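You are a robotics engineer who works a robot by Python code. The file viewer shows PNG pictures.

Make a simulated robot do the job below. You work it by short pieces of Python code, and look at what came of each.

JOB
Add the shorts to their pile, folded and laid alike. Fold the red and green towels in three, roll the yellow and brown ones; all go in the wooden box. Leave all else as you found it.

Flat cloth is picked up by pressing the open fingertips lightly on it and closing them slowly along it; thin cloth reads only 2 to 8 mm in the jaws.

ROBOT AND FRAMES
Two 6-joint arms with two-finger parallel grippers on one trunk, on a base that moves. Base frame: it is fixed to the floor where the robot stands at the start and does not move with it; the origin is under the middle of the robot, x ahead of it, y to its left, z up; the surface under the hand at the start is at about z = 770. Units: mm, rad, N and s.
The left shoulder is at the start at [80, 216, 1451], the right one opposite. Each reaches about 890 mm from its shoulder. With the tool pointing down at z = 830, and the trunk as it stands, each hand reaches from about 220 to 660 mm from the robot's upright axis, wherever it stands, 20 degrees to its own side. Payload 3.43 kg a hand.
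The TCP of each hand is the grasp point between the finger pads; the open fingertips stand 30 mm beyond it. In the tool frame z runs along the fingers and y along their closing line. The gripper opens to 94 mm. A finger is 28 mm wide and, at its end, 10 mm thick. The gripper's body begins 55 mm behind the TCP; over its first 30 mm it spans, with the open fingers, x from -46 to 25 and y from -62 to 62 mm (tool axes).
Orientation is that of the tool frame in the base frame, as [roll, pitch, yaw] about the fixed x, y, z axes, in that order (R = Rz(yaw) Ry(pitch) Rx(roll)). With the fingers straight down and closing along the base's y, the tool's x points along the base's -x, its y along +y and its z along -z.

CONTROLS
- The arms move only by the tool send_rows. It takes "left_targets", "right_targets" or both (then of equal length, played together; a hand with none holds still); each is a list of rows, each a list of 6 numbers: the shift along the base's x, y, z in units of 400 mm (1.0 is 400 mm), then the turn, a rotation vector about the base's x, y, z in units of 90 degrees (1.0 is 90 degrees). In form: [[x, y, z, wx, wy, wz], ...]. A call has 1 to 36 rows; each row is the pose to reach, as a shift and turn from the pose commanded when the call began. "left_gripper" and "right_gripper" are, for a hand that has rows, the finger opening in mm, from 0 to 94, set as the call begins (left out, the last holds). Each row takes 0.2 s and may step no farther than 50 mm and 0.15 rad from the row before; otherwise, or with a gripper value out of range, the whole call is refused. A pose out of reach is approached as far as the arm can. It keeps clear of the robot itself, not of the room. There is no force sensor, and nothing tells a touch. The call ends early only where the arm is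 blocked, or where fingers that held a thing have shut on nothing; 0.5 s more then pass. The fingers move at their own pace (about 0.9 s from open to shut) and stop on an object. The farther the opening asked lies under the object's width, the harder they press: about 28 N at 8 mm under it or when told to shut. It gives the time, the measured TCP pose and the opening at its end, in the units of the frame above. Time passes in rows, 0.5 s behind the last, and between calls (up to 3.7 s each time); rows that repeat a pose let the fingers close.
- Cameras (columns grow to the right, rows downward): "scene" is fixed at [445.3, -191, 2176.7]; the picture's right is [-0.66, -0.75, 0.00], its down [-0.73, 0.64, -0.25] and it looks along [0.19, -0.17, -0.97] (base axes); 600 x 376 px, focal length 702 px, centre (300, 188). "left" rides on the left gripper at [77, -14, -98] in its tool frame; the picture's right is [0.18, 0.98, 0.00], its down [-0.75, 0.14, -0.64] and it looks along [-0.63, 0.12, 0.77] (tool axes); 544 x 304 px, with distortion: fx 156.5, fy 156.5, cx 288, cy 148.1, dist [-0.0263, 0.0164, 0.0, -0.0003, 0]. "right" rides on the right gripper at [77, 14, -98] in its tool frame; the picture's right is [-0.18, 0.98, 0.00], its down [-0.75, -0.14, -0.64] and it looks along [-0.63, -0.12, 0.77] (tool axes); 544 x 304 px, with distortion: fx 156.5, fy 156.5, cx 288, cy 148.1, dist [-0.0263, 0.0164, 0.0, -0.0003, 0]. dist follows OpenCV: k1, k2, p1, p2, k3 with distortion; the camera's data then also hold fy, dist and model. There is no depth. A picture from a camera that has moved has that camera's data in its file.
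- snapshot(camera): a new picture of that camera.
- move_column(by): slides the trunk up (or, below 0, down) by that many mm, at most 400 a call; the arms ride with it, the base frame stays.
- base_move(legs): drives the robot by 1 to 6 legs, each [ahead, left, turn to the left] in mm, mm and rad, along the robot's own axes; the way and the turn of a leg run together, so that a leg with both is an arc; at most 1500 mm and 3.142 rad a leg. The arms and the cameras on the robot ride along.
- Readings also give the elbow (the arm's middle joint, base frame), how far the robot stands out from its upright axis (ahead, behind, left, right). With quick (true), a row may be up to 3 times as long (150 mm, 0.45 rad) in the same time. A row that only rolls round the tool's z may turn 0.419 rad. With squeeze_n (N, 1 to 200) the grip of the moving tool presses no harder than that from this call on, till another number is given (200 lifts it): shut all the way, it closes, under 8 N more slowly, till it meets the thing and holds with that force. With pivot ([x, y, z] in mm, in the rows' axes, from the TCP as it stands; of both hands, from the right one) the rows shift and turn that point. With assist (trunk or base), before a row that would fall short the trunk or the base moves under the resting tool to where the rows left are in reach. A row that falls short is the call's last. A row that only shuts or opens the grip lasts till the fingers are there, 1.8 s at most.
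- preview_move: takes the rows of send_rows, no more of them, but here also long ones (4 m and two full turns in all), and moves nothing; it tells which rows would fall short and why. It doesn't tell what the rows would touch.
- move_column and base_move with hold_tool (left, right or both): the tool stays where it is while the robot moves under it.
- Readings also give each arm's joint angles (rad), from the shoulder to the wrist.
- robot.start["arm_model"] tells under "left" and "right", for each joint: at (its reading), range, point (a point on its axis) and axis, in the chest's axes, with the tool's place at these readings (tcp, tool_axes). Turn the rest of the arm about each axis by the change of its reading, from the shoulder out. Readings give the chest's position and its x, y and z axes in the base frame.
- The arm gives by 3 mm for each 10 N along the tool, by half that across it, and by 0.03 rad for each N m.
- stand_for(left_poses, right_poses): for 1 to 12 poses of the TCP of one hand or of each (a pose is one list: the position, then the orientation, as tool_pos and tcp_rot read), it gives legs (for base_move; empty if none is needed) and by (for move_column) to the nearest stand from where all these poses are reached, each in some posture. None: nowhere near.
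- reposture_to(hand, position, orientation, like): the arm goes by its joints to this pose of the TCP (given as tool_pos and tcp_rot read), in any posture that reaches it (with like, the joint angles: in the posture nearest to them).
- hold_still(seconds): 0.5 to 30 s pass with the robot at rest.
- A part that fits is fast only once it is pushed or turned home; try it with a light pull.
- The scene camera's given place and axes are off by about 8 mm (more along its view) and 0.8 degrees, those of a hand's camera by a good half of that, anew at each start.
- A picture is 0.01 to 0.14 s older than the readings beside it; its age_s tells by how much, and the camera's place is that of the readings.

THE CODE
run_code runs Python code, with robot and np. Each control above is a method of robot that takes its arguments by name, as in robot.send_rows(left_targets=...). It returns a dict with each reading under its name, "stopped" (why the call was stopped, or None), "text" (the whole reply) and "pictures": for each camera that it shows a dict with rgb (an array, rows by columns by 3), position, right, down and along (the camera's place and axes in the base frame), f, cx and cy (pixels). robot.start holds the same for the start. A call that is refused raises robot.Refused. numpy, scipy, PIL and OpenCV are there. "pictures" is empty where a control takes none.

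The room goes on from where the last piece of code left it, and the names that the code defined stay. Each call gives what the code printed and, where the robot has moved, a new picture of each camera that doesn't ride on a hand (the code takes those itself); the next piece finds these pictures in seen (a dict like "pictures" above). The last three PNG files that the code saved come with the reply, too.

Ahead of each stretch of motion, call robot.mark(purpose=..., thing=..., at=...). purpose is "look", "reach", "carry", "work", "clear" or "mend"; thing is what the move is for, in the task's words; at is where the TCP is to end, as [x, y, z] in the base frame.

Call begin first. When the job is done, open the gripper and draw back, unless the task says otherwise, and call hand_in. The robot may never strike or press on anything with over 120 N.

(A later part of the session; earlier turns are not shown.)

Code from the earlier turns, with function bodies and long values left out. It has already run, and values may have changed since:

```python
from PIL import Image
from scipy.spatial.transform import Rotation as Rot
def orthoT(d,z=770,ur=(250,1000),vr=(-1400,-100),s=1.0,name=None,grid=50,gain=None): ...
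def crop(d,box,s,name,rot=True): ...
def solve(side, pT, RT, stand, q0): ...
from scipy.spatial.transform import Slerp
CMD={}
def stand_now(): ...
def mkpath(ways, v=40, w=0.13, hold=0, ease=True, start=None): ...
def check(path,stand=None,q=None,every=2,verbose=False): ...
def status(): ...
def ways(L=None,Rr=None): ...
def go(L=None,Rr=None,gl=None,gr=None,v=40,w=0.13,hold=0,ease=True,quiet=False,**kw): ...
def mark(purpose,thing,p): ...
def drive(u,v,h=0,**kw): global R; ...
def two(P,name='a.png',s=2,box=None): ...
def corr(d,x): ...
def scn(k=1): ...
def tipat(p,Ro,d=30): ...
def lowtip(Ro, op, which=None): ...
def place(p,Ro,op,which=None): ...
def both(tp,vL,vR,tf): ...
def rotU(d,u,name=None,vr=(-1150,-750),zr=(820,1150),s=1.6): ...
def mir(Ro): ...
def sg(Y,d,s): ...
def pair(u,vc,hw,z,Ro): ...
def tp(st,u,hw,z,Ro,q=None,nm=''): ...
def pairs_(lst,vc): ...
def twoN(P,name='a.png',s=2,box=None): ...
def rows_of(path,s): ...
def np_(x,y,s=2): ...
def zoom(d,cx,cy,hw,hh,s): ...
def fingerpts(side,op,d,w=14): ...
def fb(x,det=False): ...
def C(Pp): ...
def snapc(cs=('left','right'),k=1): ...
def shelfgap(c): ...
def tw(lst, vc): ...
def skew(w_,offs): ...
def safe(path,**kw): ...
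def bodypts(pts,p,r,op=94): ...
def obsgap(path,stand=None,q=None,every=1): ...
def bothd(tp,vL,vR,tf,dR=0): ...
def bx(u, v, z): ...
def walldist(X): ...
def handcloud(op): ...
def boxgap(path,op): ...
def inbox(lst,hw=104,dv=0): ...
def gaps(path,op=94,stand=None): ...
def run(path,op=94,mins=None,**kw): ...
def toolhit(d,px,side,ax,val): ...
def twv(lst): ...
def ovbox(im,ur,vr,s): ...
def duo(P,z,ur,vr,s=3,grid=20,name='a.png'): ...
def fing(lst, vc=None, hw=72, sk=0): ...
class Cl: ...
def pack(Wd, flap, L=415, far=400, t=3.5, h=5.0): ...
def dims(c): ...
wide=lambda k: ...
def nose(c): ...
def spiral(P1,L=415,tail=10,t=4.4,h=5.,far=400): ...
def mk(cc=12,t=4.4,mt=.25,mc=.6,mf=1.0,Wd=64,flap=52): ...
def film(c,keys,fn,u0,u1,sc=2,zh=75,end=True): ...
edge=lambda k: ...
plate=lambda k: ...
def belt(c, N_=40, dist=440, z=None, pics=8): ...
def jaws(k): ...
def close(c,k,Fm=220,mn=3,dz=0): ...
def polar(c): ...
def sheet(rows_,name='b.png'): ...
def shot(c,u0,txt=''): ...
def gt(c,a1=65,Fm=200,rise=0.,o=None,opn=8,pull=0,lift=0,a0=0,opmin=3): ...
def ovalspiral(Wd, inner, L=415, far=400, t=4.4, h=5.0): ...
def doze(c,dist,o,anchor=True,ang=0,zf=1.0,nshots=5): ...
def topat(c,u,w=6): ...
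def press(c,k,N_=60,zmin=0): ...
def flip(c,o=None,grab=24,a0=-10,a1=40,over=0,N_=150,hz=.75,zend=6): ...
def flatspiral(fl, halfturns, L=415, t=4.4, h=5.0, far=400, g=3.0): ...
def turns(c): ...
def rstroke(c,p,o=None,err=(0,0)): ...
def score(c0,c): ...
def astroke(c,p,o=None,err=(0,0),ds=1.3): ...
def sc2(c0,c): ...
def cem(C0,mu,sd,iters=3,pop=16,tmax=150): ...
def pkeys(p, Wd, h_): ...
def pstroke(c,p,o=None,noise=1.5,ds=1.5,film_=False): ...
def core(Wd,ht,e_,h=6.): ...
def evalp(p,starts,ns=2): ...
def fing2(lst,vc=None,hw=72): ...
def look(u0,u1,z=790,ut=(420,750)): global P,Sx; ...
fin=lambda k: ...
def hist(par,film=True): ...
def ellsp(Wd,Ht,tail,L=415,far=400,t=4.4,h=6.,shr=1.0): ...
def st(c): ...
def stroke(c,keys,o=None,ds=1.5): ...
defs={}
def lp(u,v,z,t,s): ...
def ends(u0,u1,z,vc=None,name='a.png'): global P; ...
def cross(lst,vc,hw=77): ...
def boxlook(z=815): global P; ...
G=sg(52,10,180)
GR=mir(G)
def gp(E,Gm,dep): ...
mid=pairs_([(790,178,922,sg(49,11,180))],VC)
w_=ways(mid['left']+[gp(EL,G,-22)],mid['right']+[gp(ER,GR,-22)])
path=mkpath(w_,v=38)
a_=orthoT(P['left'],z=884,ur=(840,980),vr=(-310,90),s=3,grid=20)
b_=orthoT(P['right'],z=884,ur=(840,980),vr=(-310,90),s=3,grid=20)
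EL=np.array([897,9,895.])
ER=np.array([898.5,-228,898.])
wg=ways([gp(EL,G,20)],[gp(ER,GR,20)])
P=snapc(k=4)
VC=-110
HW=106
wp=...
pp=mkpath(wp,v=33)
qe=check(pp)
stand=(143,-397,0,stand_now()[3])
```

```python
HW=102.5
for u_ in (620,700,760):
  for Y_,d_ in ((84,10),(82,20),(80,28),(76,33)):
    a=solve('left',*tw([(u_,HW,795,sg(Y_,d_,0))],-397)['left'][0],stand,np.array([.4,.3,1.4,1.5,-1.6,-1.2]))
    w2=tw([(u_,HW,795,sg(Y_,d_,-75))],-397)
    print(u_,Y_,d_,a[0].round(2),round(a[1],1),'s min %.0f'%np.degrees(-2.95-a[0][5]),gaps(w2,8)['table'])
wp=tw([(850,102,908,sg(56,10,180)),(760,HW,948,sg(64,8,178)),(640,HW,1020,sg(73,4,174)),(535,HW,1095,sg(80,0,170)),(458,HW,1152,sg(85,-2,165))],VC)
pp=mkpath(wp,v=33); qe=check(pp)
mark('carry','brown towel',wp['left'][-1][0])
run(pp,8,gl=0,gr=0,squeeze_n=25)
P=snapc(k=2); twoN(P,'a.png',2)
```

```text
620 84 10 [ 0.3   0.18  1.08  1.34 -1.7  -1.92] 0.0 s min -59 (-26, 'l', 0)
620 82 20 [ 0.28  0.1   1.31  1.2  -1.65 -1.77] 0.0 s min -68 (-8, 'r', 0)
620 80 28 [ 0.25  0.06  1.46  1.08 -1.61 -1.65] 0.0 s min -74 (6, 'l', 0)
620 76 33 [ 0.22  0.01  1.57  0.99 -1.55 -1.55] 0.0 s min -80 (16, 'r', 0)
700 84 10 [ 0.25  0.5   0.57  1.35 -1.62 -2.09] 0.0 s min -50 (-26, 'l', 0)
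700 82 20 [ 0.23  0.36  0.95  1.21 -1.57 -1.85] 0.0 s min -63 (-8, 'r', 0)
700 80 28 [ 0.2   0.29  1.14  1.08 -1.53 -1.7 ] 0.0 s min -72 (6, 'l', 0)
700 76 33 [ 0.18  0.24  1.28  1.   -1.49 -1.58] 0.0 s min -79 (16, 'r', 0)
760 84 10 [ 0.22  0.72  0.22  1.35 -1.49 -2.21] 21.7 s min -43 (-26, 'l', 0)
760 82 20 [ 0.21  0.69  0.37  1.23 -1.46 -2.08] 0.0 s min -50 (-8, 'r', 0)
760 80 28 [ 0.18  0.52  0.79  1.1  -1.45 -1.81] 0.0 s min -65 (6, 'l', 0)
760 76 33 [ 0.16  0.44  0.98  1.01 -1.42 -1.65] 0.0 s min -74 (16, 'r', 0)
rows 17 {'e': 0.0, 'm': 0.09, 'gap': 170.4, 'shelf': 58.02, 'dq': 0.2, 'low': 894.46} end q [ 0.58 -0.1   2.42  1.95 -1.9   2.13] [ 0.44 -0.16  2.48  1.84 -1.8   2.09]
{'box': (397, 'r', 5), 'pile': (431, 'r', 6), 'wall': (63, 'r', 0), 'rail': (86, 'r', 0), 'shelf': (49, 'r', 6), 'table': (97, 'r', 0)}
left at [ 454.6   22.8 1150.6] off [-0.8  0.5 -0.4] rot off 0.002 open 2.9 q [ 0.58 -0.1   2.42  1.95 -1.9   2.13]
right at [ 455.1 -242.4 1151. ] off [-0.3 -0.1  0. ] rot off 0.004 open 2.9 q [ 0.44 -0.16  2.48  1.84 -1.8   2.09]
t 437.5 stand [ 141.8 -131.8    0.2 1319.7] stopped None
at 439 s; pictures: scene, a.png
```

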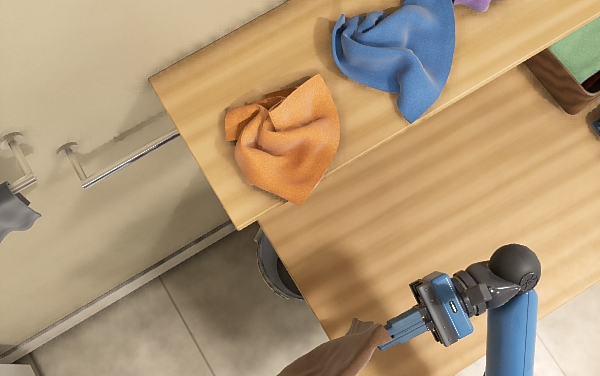

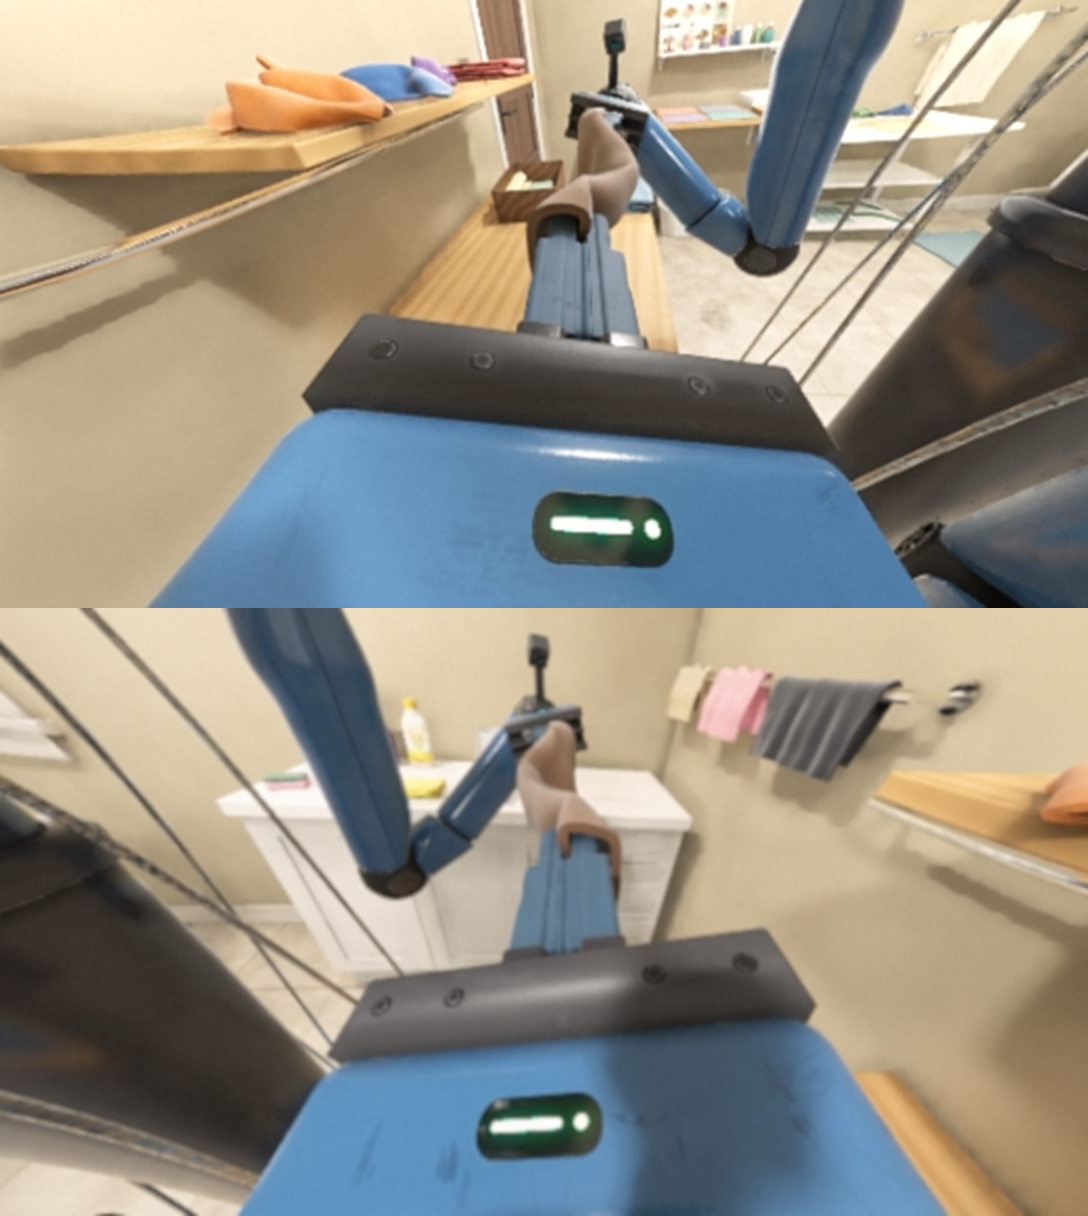

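```python
mark('carry','brown towel',(456,-245,1151))
drive(143,-405,0)
Sx=scn(4); crop(Sx,(330,130,600,376),4,'b.png',rot=False)
def wrap4(ext,t=4.4,L=415,h=5.):
    z0=t/2; zb=z0+t+.3; zm=zb+13; zt=zm+14
    Pp=[[-14,zm],[12,zm],[16,zm-3],[17,zm-7],[16,zb+2],[12,zb],[-12,zb],[-17,zb+3],[-19,zm],[-17,zt-3],[-12,zt],[8+ext,zt]]
    r=(zt-z0)/2; Pp+=[[8+ext+r*np.sin(a),z0+r+r*np.cos(a)] for a in np.linspace(0.2,np.pi,12)]+[[-500,z0]]
    Pp=np.array(Pp,float); sl=np.r_[0,np.cumsum(np.linalg.norm(np.diff(Pp,axis=0),axis=1))];q=np.linspace(0,L,int(round(L/h))+1)
    return np.c_[np.interp(q,sl,Pp[:,0])+400,np.interp(q,sl,Pp[:,1])]
rows_=[]
for ext in (0,12,22):
    o=[]
    for c_,mc_ in [(10,.6),(12,.6),(14,.6),(14,1.),(16,.8)]:
        m_=Cl(wrap4(ext),c=c_,t=4.4,mt=.25,mc=mc_,mf=1.2)
        if not o:o.append(shot(m_,nose(m_)[0]-15,st(m_)))
        m_.settle(200);o.append(shot(m_,nose(m_)[0]-15,st(m_)))
    rows_.append(np.hstack(o))
sheet(rows_,'a.png')
```

```text
left at [ 456.6 -250.7 1150.7] off [0. 0. 0.] rot off 0.000 open 2.9 q [ 0.58 -0.1   2.42  1.95 -1.9   2.13]
right at [ 456.8 -516.  1150.6] off [0. 0. 0.] rot off 0.000 open 2.9 q [ 0.44 -0.16  2.48  1.84 -1.8   2.09]
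t 442.0 stand [ 143.5 -405.5    0.2 1319.7] stopped None
at 444 s; pictures: scene, b.png, a.png
```

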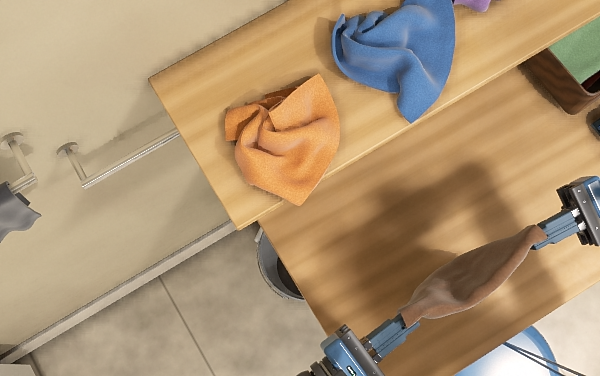

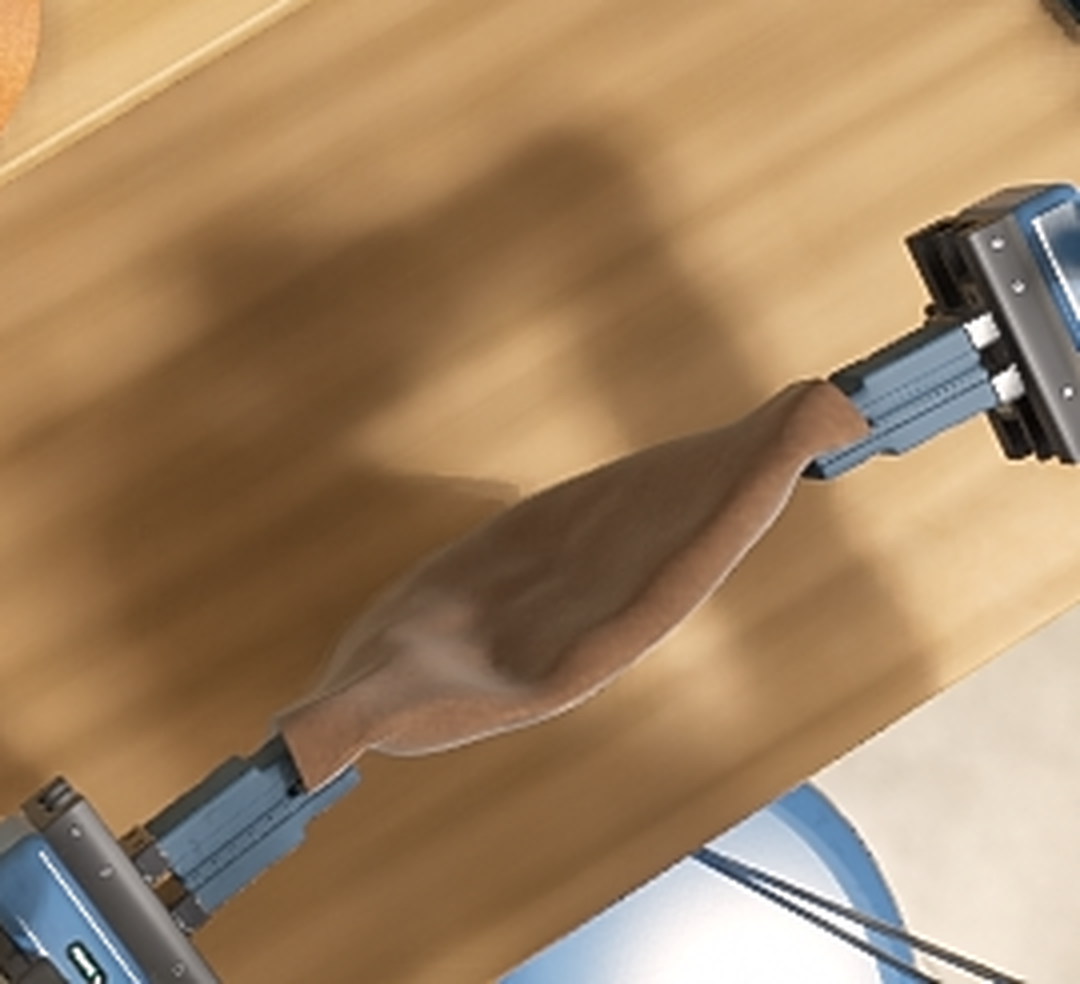

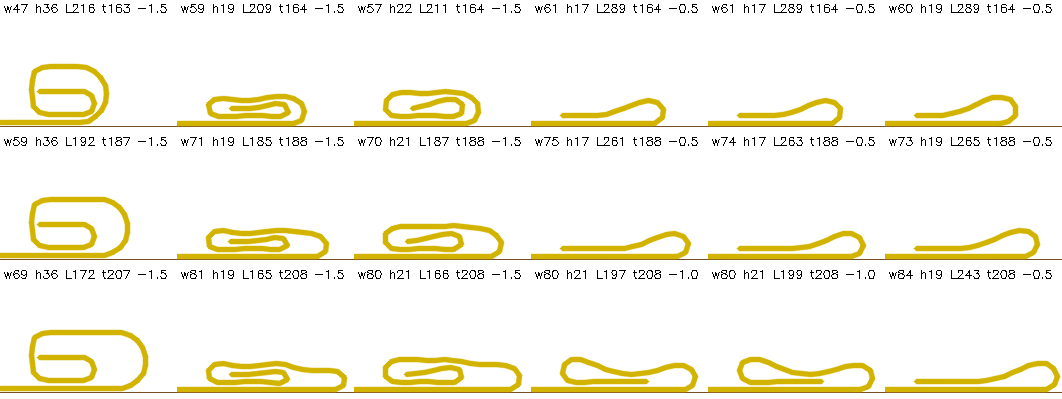

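```python
VC=-400
w_=tw([(466,109.5,1148,sg(87,0,135))],VC)
path=mkpath(w_,v=10,w=0.13); check(path)
mark('work','brown towel',w_['left'][-1][0])
run(path,8)
P=snapc(k=3); twoN(P,'a.png',4,box=(150,10,400,180))
Sx=scn(4); orthoT(Sx,z=1150,ur=(390,550),vr=(-580,-220),s=4,grid=20,name='b.png');
```

```text
rows 6 {'e': 0.0, 'm': 0.1, 'gap': 177.07, 'shelf': 158.0, 'dq': 0.11, 'low': 900.59} end q [ 0.52 -0.07  2.4   1.91 -1.91  1.6 ] [ 0.5  -0.09  2.42  1.89 -1.88  1.6 ]
{'box': (289, 'r', 5), 'shelf': (148, 'l', 5), 'table': (302, 'r', 5), 'pile': (293, 'r', 5), 'wall': (430, 'l', 5), 'rail': (360, 'r', 5)}
left at [ 463.7 -259.6 1147.5] off [-0.7  0.9 -0.5] rot off 0.003 open 2.9 q [ 0.52 -0.07  2.4   1.91 -1.91  1.6 ]
right at [ 464.  -538.  1147.9] off [-0.5  1.5 -0.1] rot off 0.005 open 2.9 q [ 0.5  -0.09  2.42  1.88 -1.88  1.59]
t 445.7 stand [ 143.2 -404.2    0.2 1319.7] stopped None
at 447 s; pictures: scene, a.png, b.png
```

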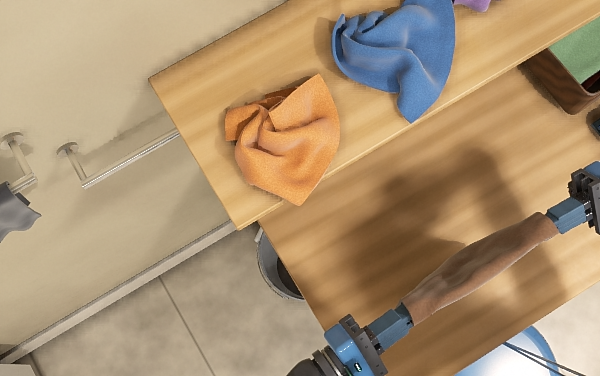

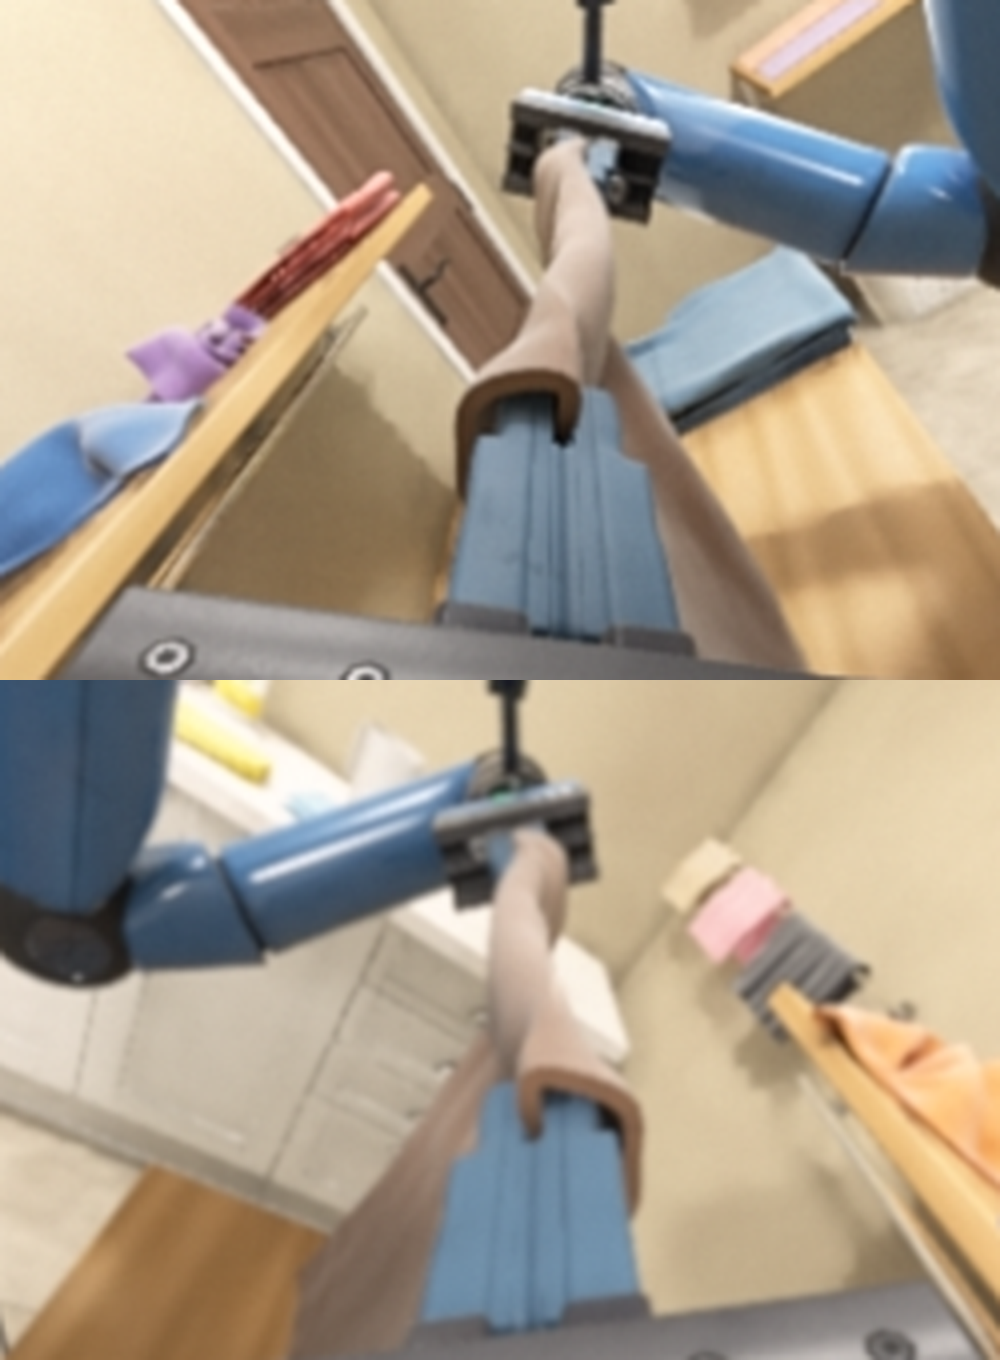

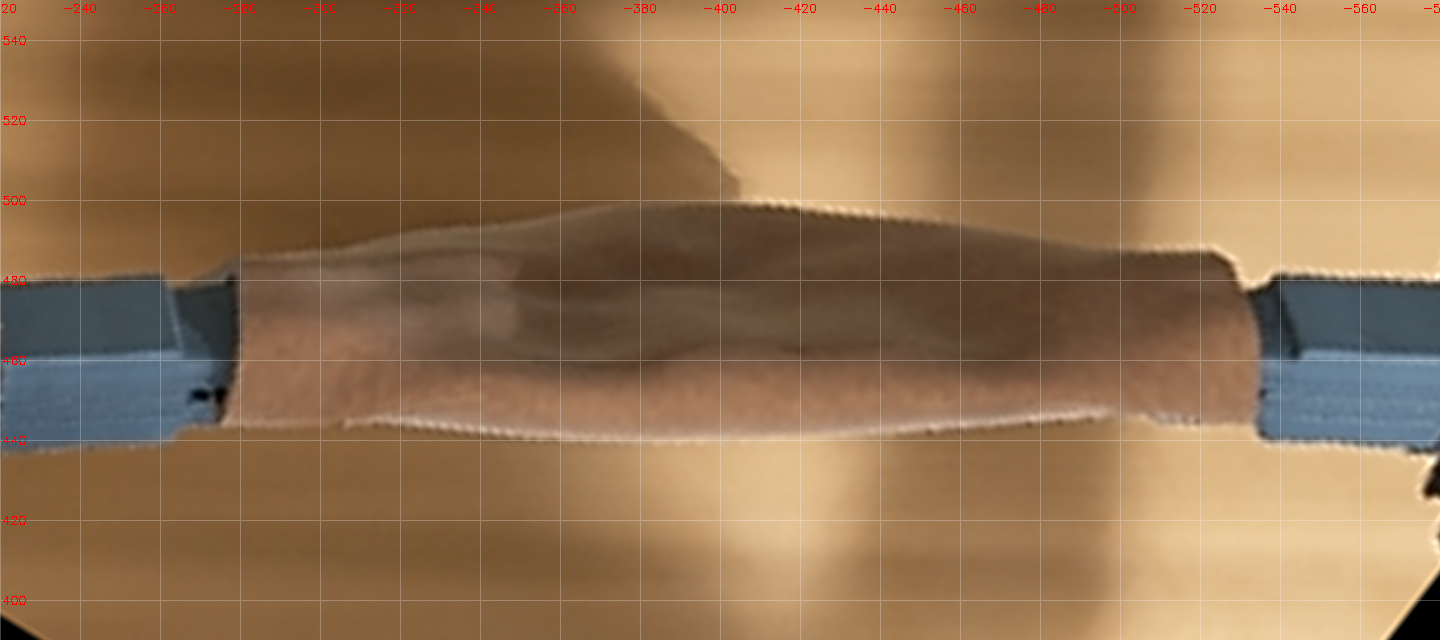

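```python
HW=111
w_=tw([(474,HW,1135,sg(88,0,80)),(484,HW,1112,sg(88,0,10))],VC)
path=mkpath(w_,v=20,w=0.14); check(path)
mark('work','brown towel',w_['left'][-1][0])
run(path,8)
P=snapc(k=3); twoN(P,'a.png',3,box=(100,0,450,200))
Sx=scn(4); orthoT(Sx,z=1112,ur=(400,560),vr=(-580,-220),s=4,grid=20,name='b.png');
```

```text
rows 18 {'e': 0.0, 'm': 0.07, 'gap': 189.3, 'shelf': 133.72, 'dq': 0.14, 'low': 900.67} end q [ 0.48 -0.08  2.28  1.85 -1.93 -0.72] [ 0.47 -0.09  2.29  1.83 -1.91 -0.72]
{'box': (249, 'r', 17), 'shelf': (132, 'l', 14), 'table': (229, 'l', 17), 'pile': (260, 'r', 17), 'wall': (413, 'l', 13), 'rail': (339, 'l', 13)}
left at [ 482.6 -258.1 1111.9] off [-0.3  0.9 -0.1] rot off 0.004 open 2.9 q [ 0.49 -0.08  2.28  1.85 -1.94 -0.72]
right at [ 482.9 -539.1 1112. ] off [-0.1  1.9  0. ] rot off 0.005 open 2.9 q [ 0.46 -0.1   2.29  1.83 -1.91 -0.73]
t 451.2 stand [ 143.4 -404.2    0.2 1319.7] stopped None
at 452 s; pictures: scene, a.png, b.png
```

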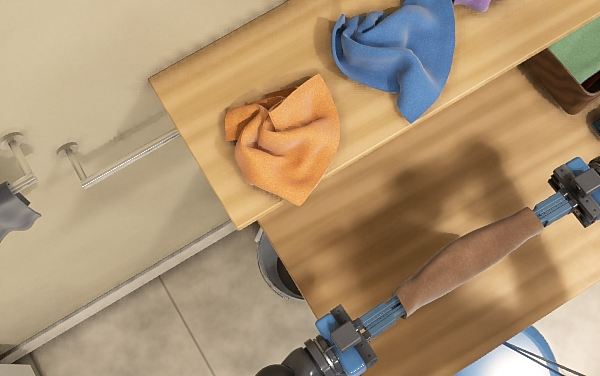

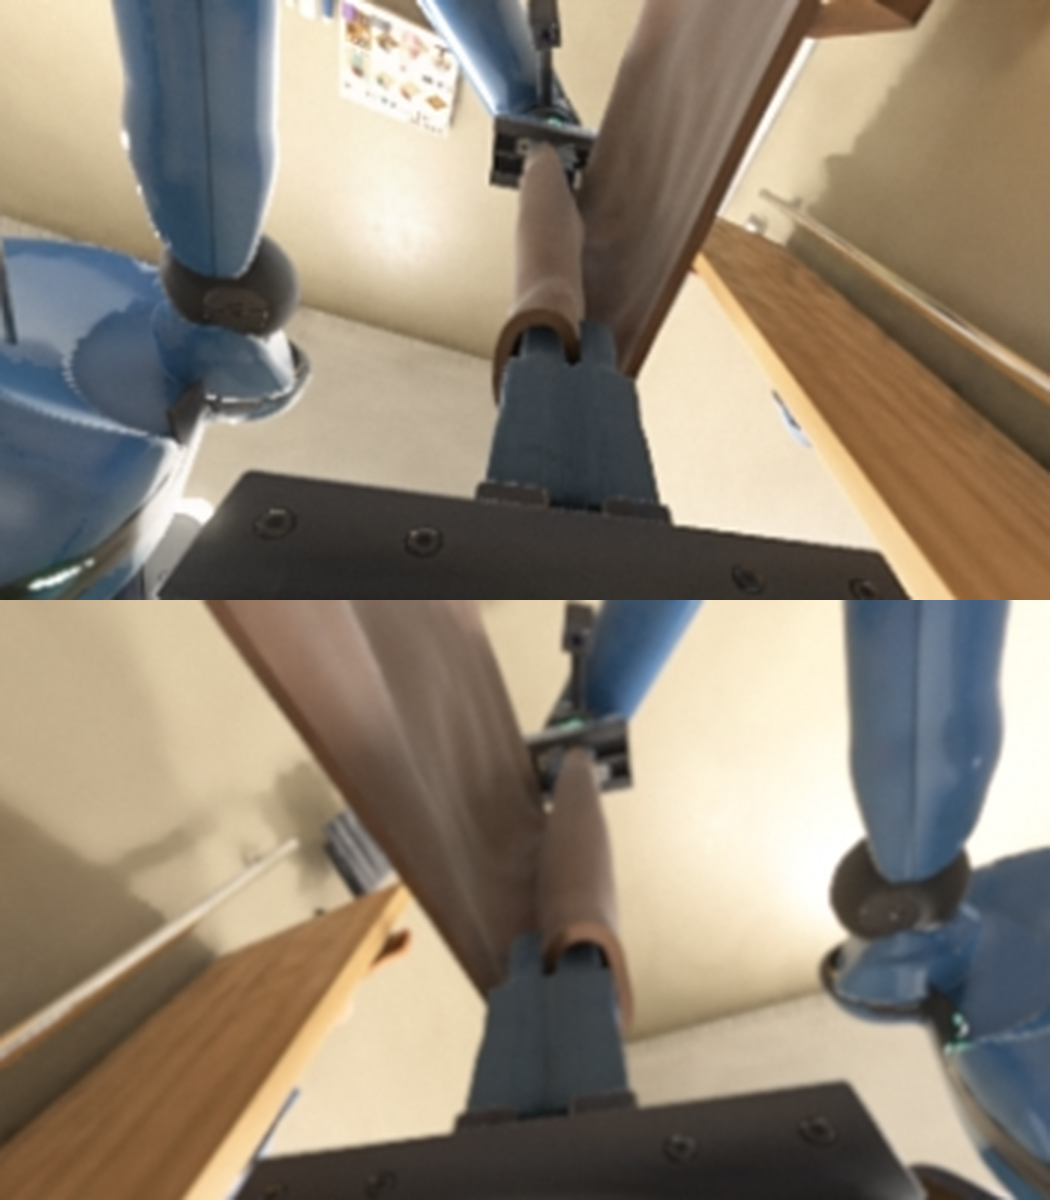

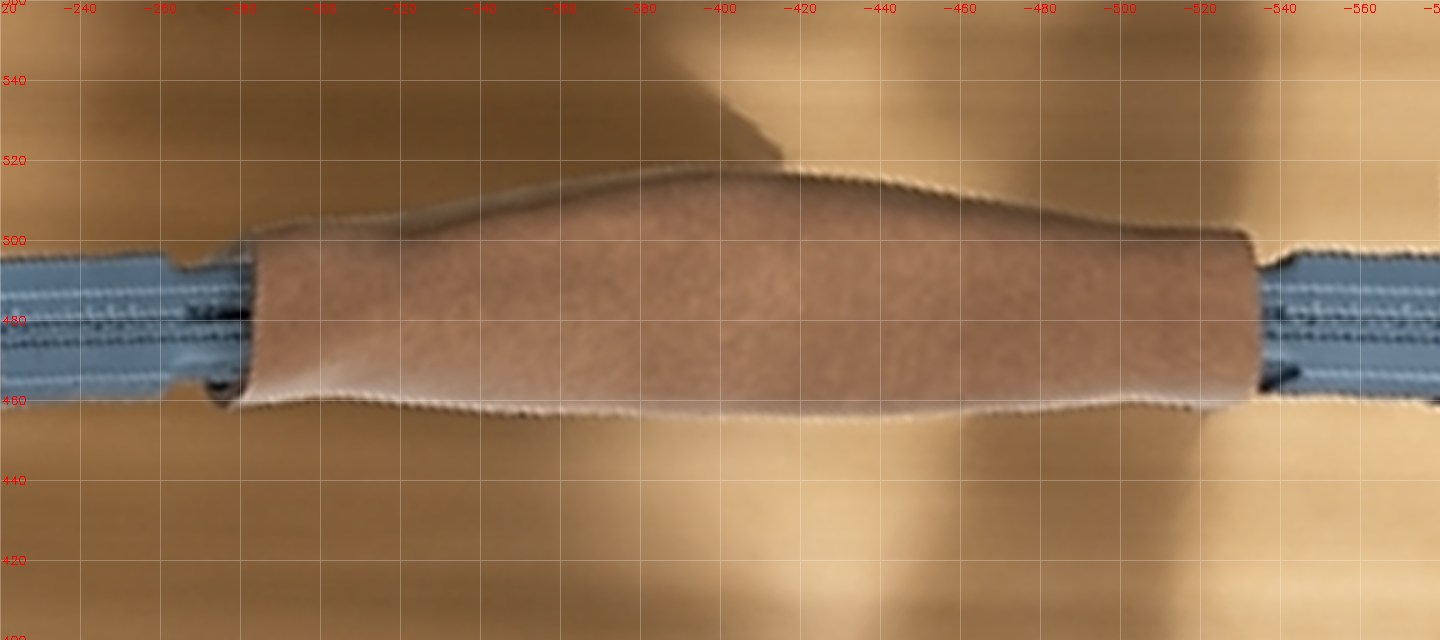

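```python
w_=tw([(494,HW,1084,sg(88,0,-32)),(520,HW,1048,sg(87,2,-56)),(590,HW,970,sg(85,9,-60)),(670,HW,880,sg(82,19,-63)),(728,HW,815,sg(79,29,-68)),(752,HW-1,795,sg(77,33,-72))],VC)
path=mkpath(w_,v=22,w=0.14); check(path)
mark('work','brown towel',w_['left'][-1][0])
run(path,8)
P=snapc(k=3); twoN(P,'a.png',3,box=(100,0,450,200))
Sx=scn(4); orthoT(Sx,z=780,ur=(440,790),vr=(-620,-180),s=3,grid=20,name='b.png');
```

```text
rows 25 {'e': 0.0, 'm': 0.06, 'gap': 186.34, 'shelf': 113.36, 'dq': 0.17, 'low': 819.76} end q [ 0.18  0.43  0.99  1.   -1.46 -2.93] [ 0.17  0.42  1.01  1.   -1.45 -2.91]
{'box': (99, 'r', 20), 'shelf': (124, 'r', 11), 'table': (15, 'l', 24), 'pile': (145, 'r', 18), 'wall': (137, 'l', 24), 'rail': (207, 'l', 24)}
left at [ 745.9 -266.   810.7] off [-0.4 -0.5 -0.6] rot off 0.007 open 2.7 q [ 0.18  0.43  0.99  1.01 -1.46 -2.93]
right at [ 745.6 -531.5  810.9] off [-0.8  3.  -0.4] rot off 0.004 open 2.7 q [ 0.17  0.42  1.01  1.   -1.45 -2.91]
t 457.3 stand [ 143.4 -404.1    0.2 1319.7] stopped None
at 457 s; pictures: scene, a.png, b.png
```

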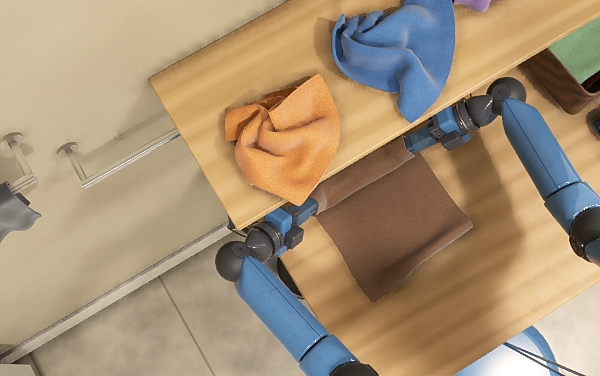

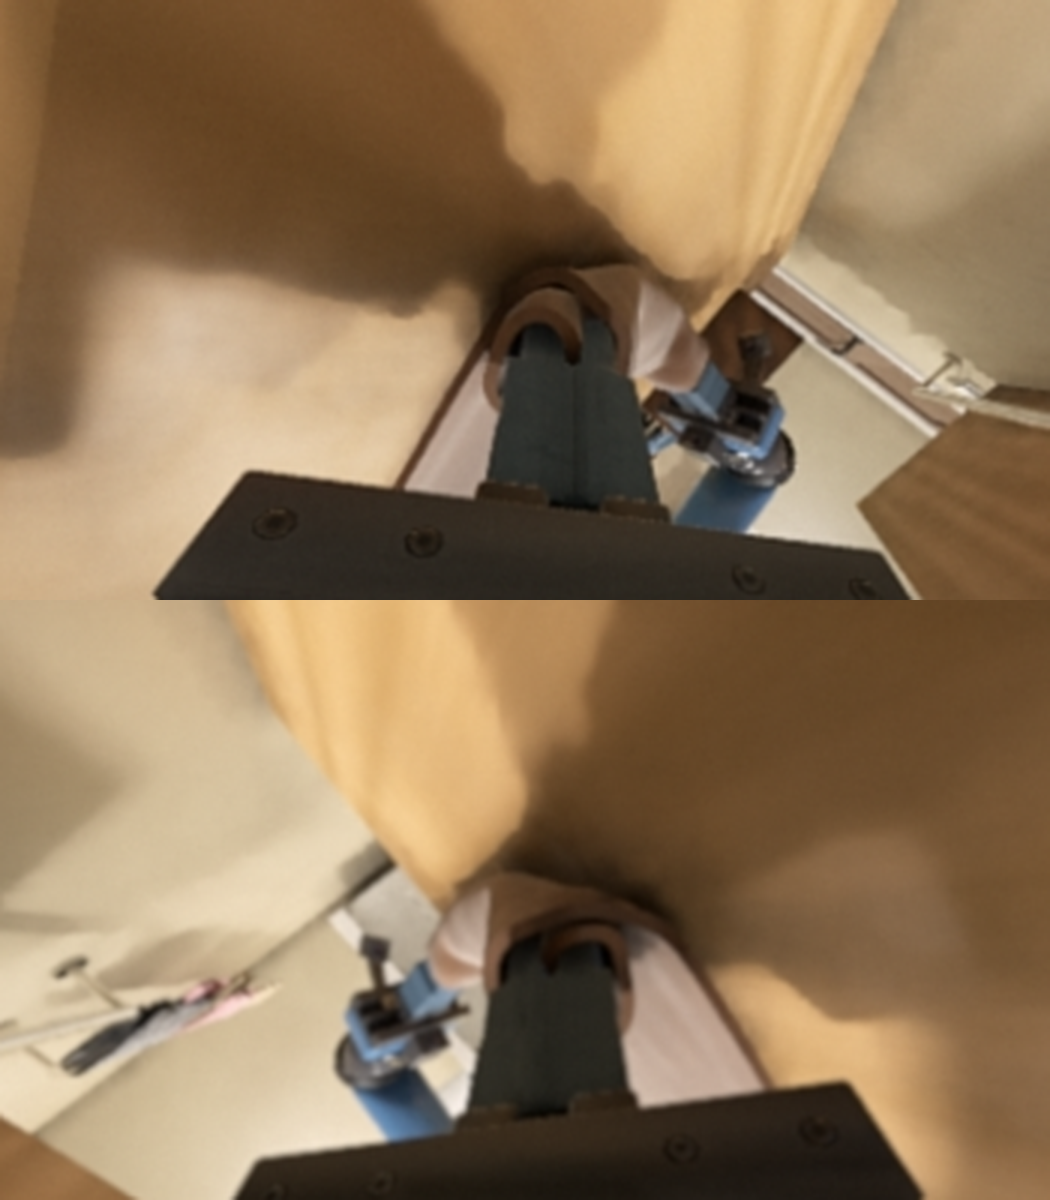

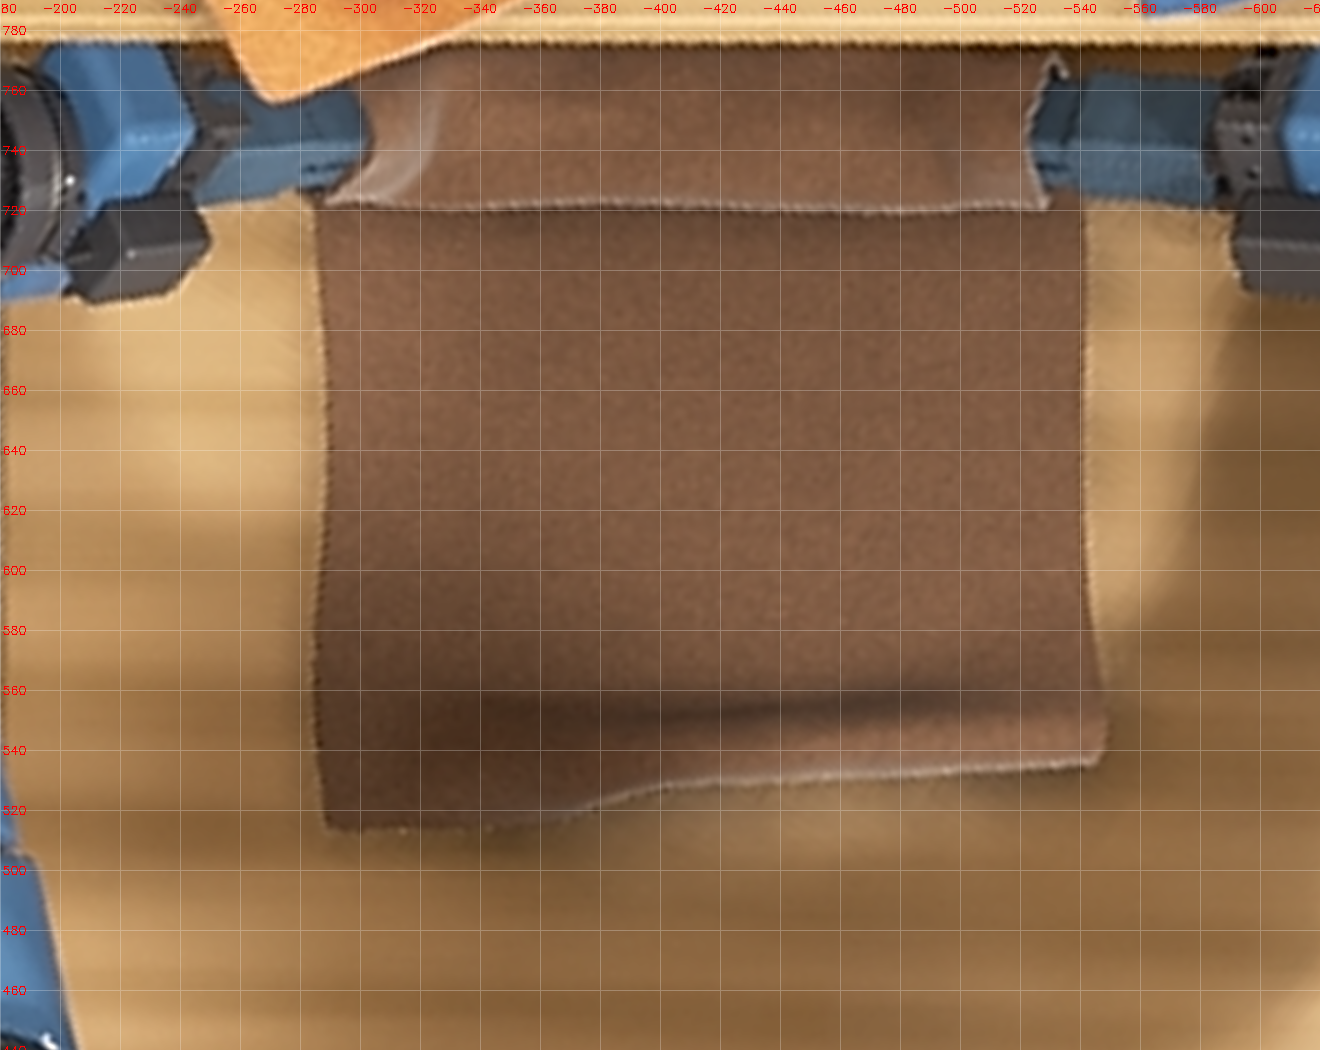

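```python
Sx=scn(8); a0=orthoT(Sx,z=778,ur=(490,600),vr=(-570,-270),s=5,grid=20)
w_=tw([(774,HW-1,792,sg(76,35,-72))],VC)
path=mkpath(w_,v=12); check(path)
mark('work','brown towel',w_['left'][-1][0])
run(path,8)
Sx=scn(8); a1=orthoT(Sx,z=778,ur=(490,600),vr=(-570,-270),s=5,grid=20)
Image.fromarray(np.vstack([a0,a1])).save('b.png')
P=snapc(k=3); twoN(P,'a.png',3,box=(100,0,450,200))
```

```text
rows 4 {'e': 0.0, 'm': 0.07, 'gap': 185.9, 'shelf': 150.38, 'dq': 0.03, 'low': 820.0} end q [ 0.16  0.5   0.89  0.98 -1.41 -2.93] [ 0.16  0.49  0.91  0.98 -1.4  -2.92]
{'box': (110, 'r', 0), 'shelf': (175, 'l', 3), 'table': (16, 'r', 1), 'pile': (174, 'r', 0), 'wall': (117, 'l', 3), 'rail': (190, 'l', 3)}
left at [ 768.1 -266.7  808.8] off [-0.  -0.5 -0.4] rot off 0.009 open 2.7 q [ 0.16  0.5   0.88  0.98 -1.41 -2.94]
right at [ 767.5 -530.2  808.5] off [-0.5  3.7 -0.7] rot off 0.010 open 2.7 q [ 0.15  0.49  0.91  0.98 -1.4  -2.92]
t 458.5 stand [ 143.6 -404.2    0.2 1319.7] stopped None
at 458 s; pictures: scene, b.png, a.png
```

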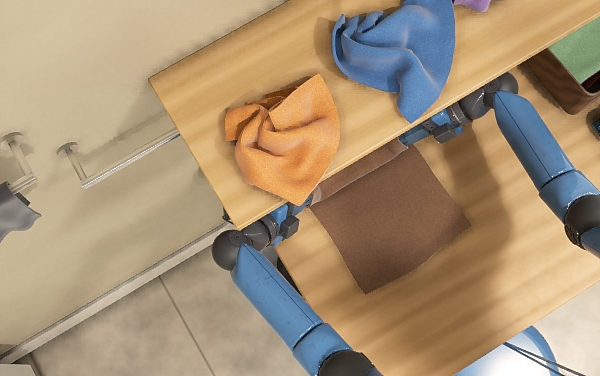

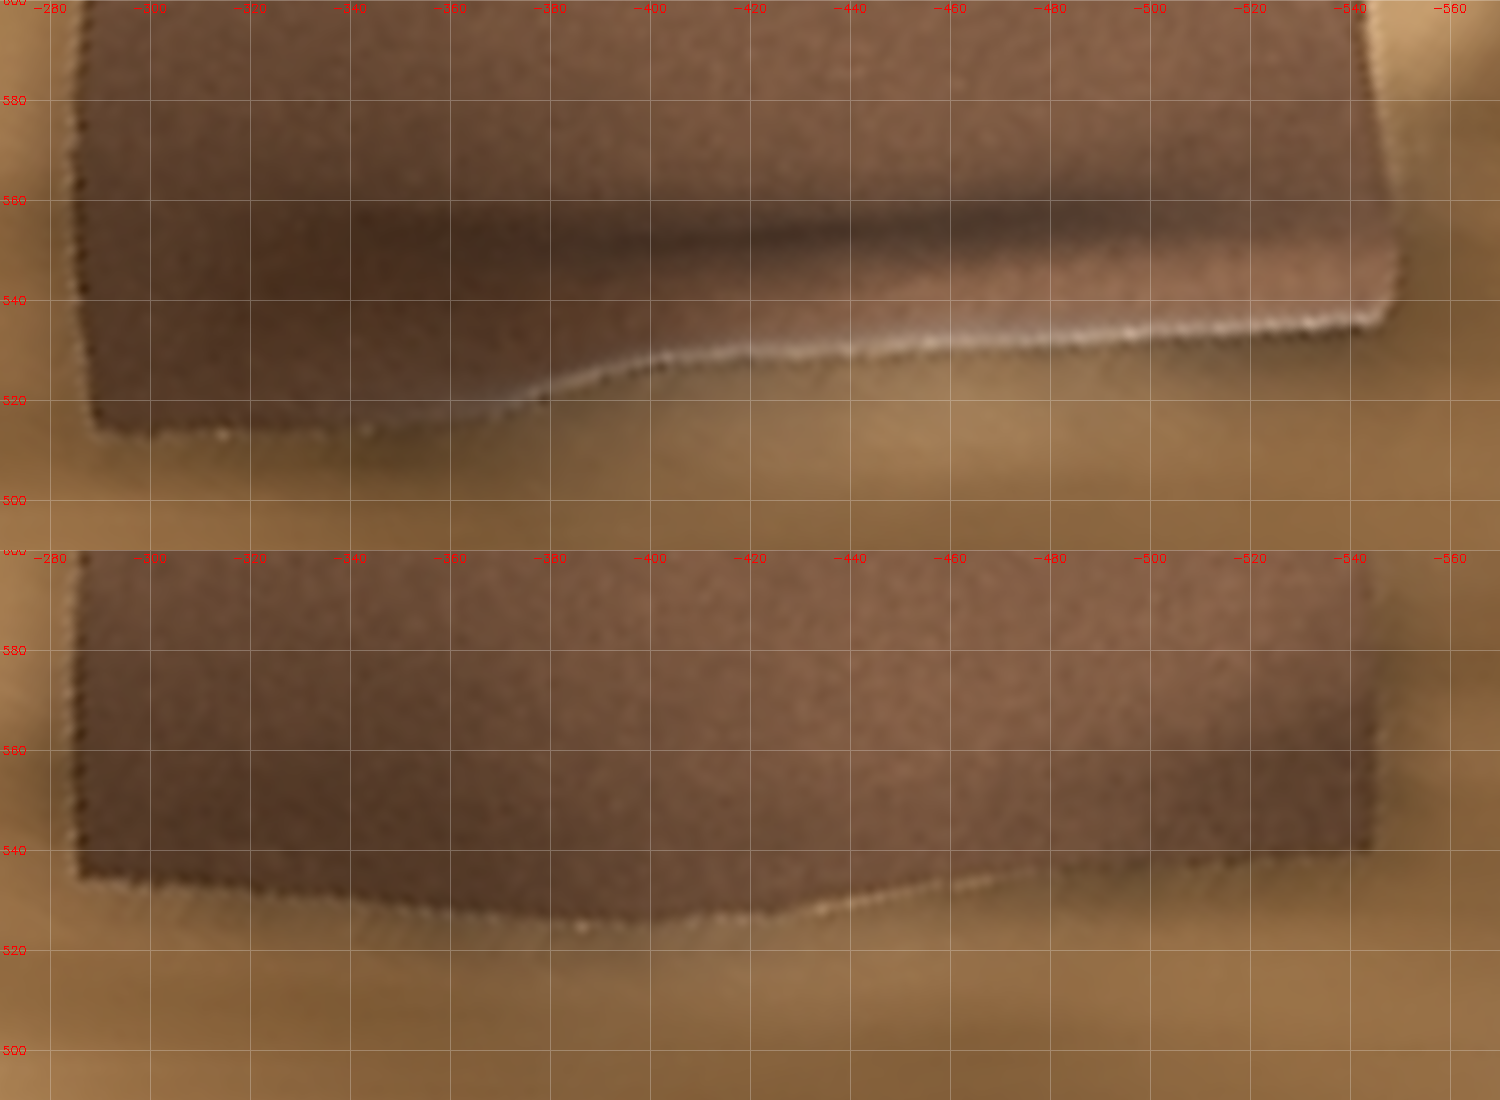

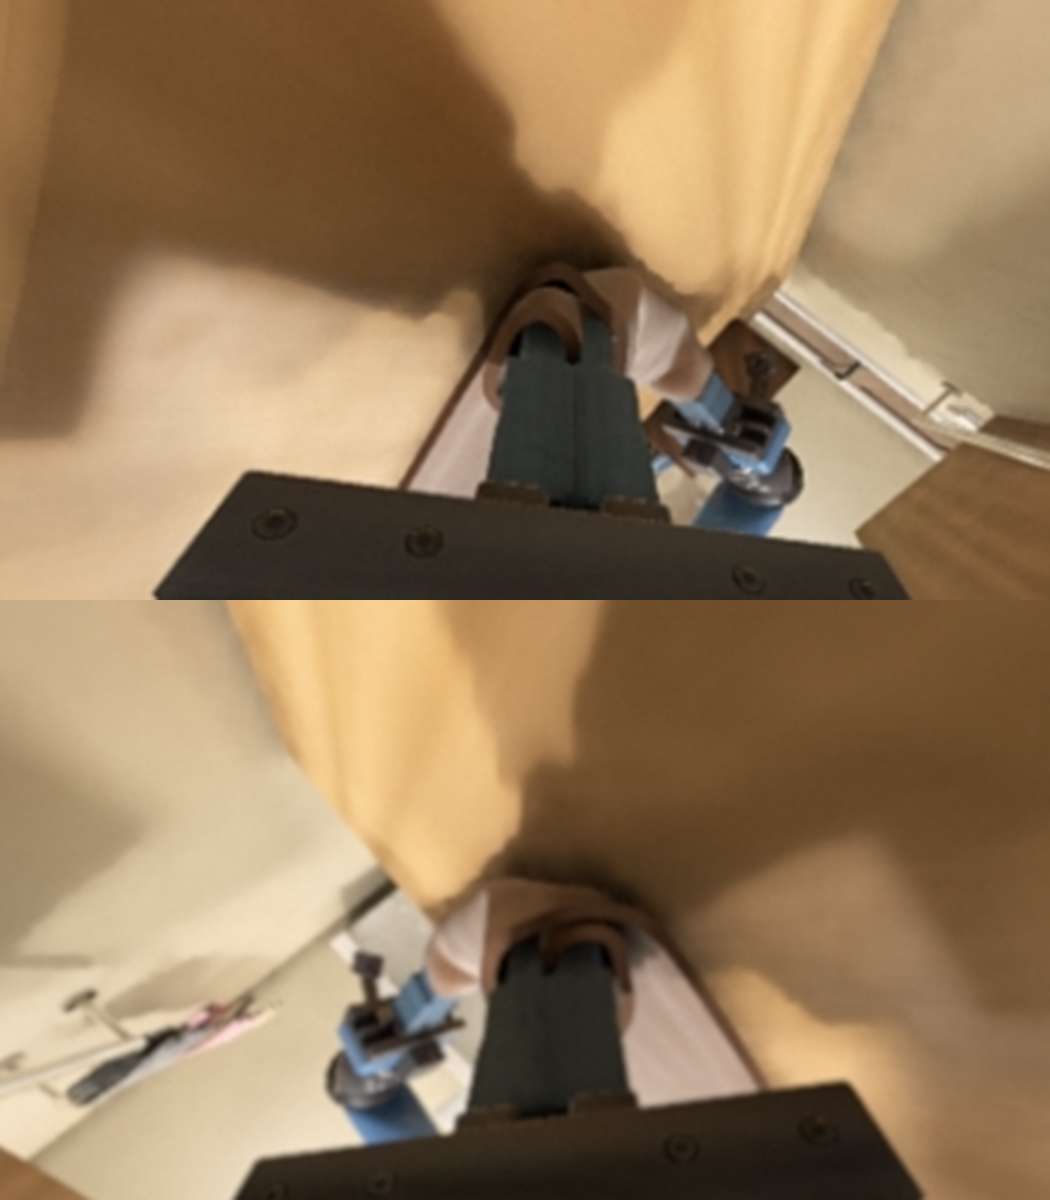

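```python
p_,r_=CMD['left']; ax=r_[:,2]
path={'left':[(p_+ax*2,r_)]*3+[(p_+ax*2-ax*d_,r_) for d_ in(5,13,23,34)]}
path['right']=[CMD['right']]*len(path['left'])
mark('clear','brown towel',path['left'][-1][0])
safe(path,gl=9,quiet=True)
VC=-402
tgt=lp(800,VC+66,826,10,-90)
r1=Slerp([0,1],Rot.from_matrix(np.array([r_,tgt[1]])))([.3,.7]).as_matrix()
Lw=[(tipat((774,-258,830),r1[0]),r1[0]),(tipat((785,-295,838),r1[1]),r1[1]),tgt]
path=mkpath({'left':Lw},v=26,w=0.14); path['right']=[CMD['right']]*len(path['left']); check(path)
mark('reach','brown towel',tgt[0])
run(path,14,gl=14)
P=snapc(k=4); twoN(P,'b.png',2)
Sx=scn(4)
Image.fromarray(np.hstack([orthoT(P['left'],z=790,ur=(700,860),vr=(-420,-240),s=4,grid=20),orthoT(Sx,z=785,ur=(620,780),vr=(-560,-350),s=4,grid=20)])).save('a.png')
```

```text
rows 11 {'e': 0.0, 'm': 0.09, 'gap': 137.74, 'shelf': 39.74, 'dq': 0.18, 'low': 820.93} end q [-0.27  0.61  1.12 -0.05 -1.56 -1.31] [ 0.16  0.49  0.91  0.98 -1.4  -2.92]
{'box': (114, 'r', 0), 'shelf': (42, 'l', 8), 'table': (16, 'r', 0), 'pile': (186, 'r', 0), 'wall': (117, 'r', 0), 'rail': (94, 'l', 10)}
left at [ 794.2 -335.   856. ] off [-0.6  1.   0.5] rot off 0.005 open 14.4 q [-0.27  0.6   1.14 -0.05 -1.57 -1.31]
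right at [ 767.9 -532.6  809.6] off [-0.1  1.3  0.4] rot off 0.003 open 2.7 q [ 0.15  0.49  0.92  0.97 -1.4  -2.91]
t 463.0 stand [ 143.5 -404.2    0.2 1319.7] stopped None
at 463 s; pictures: scene, b.png, a.png
```

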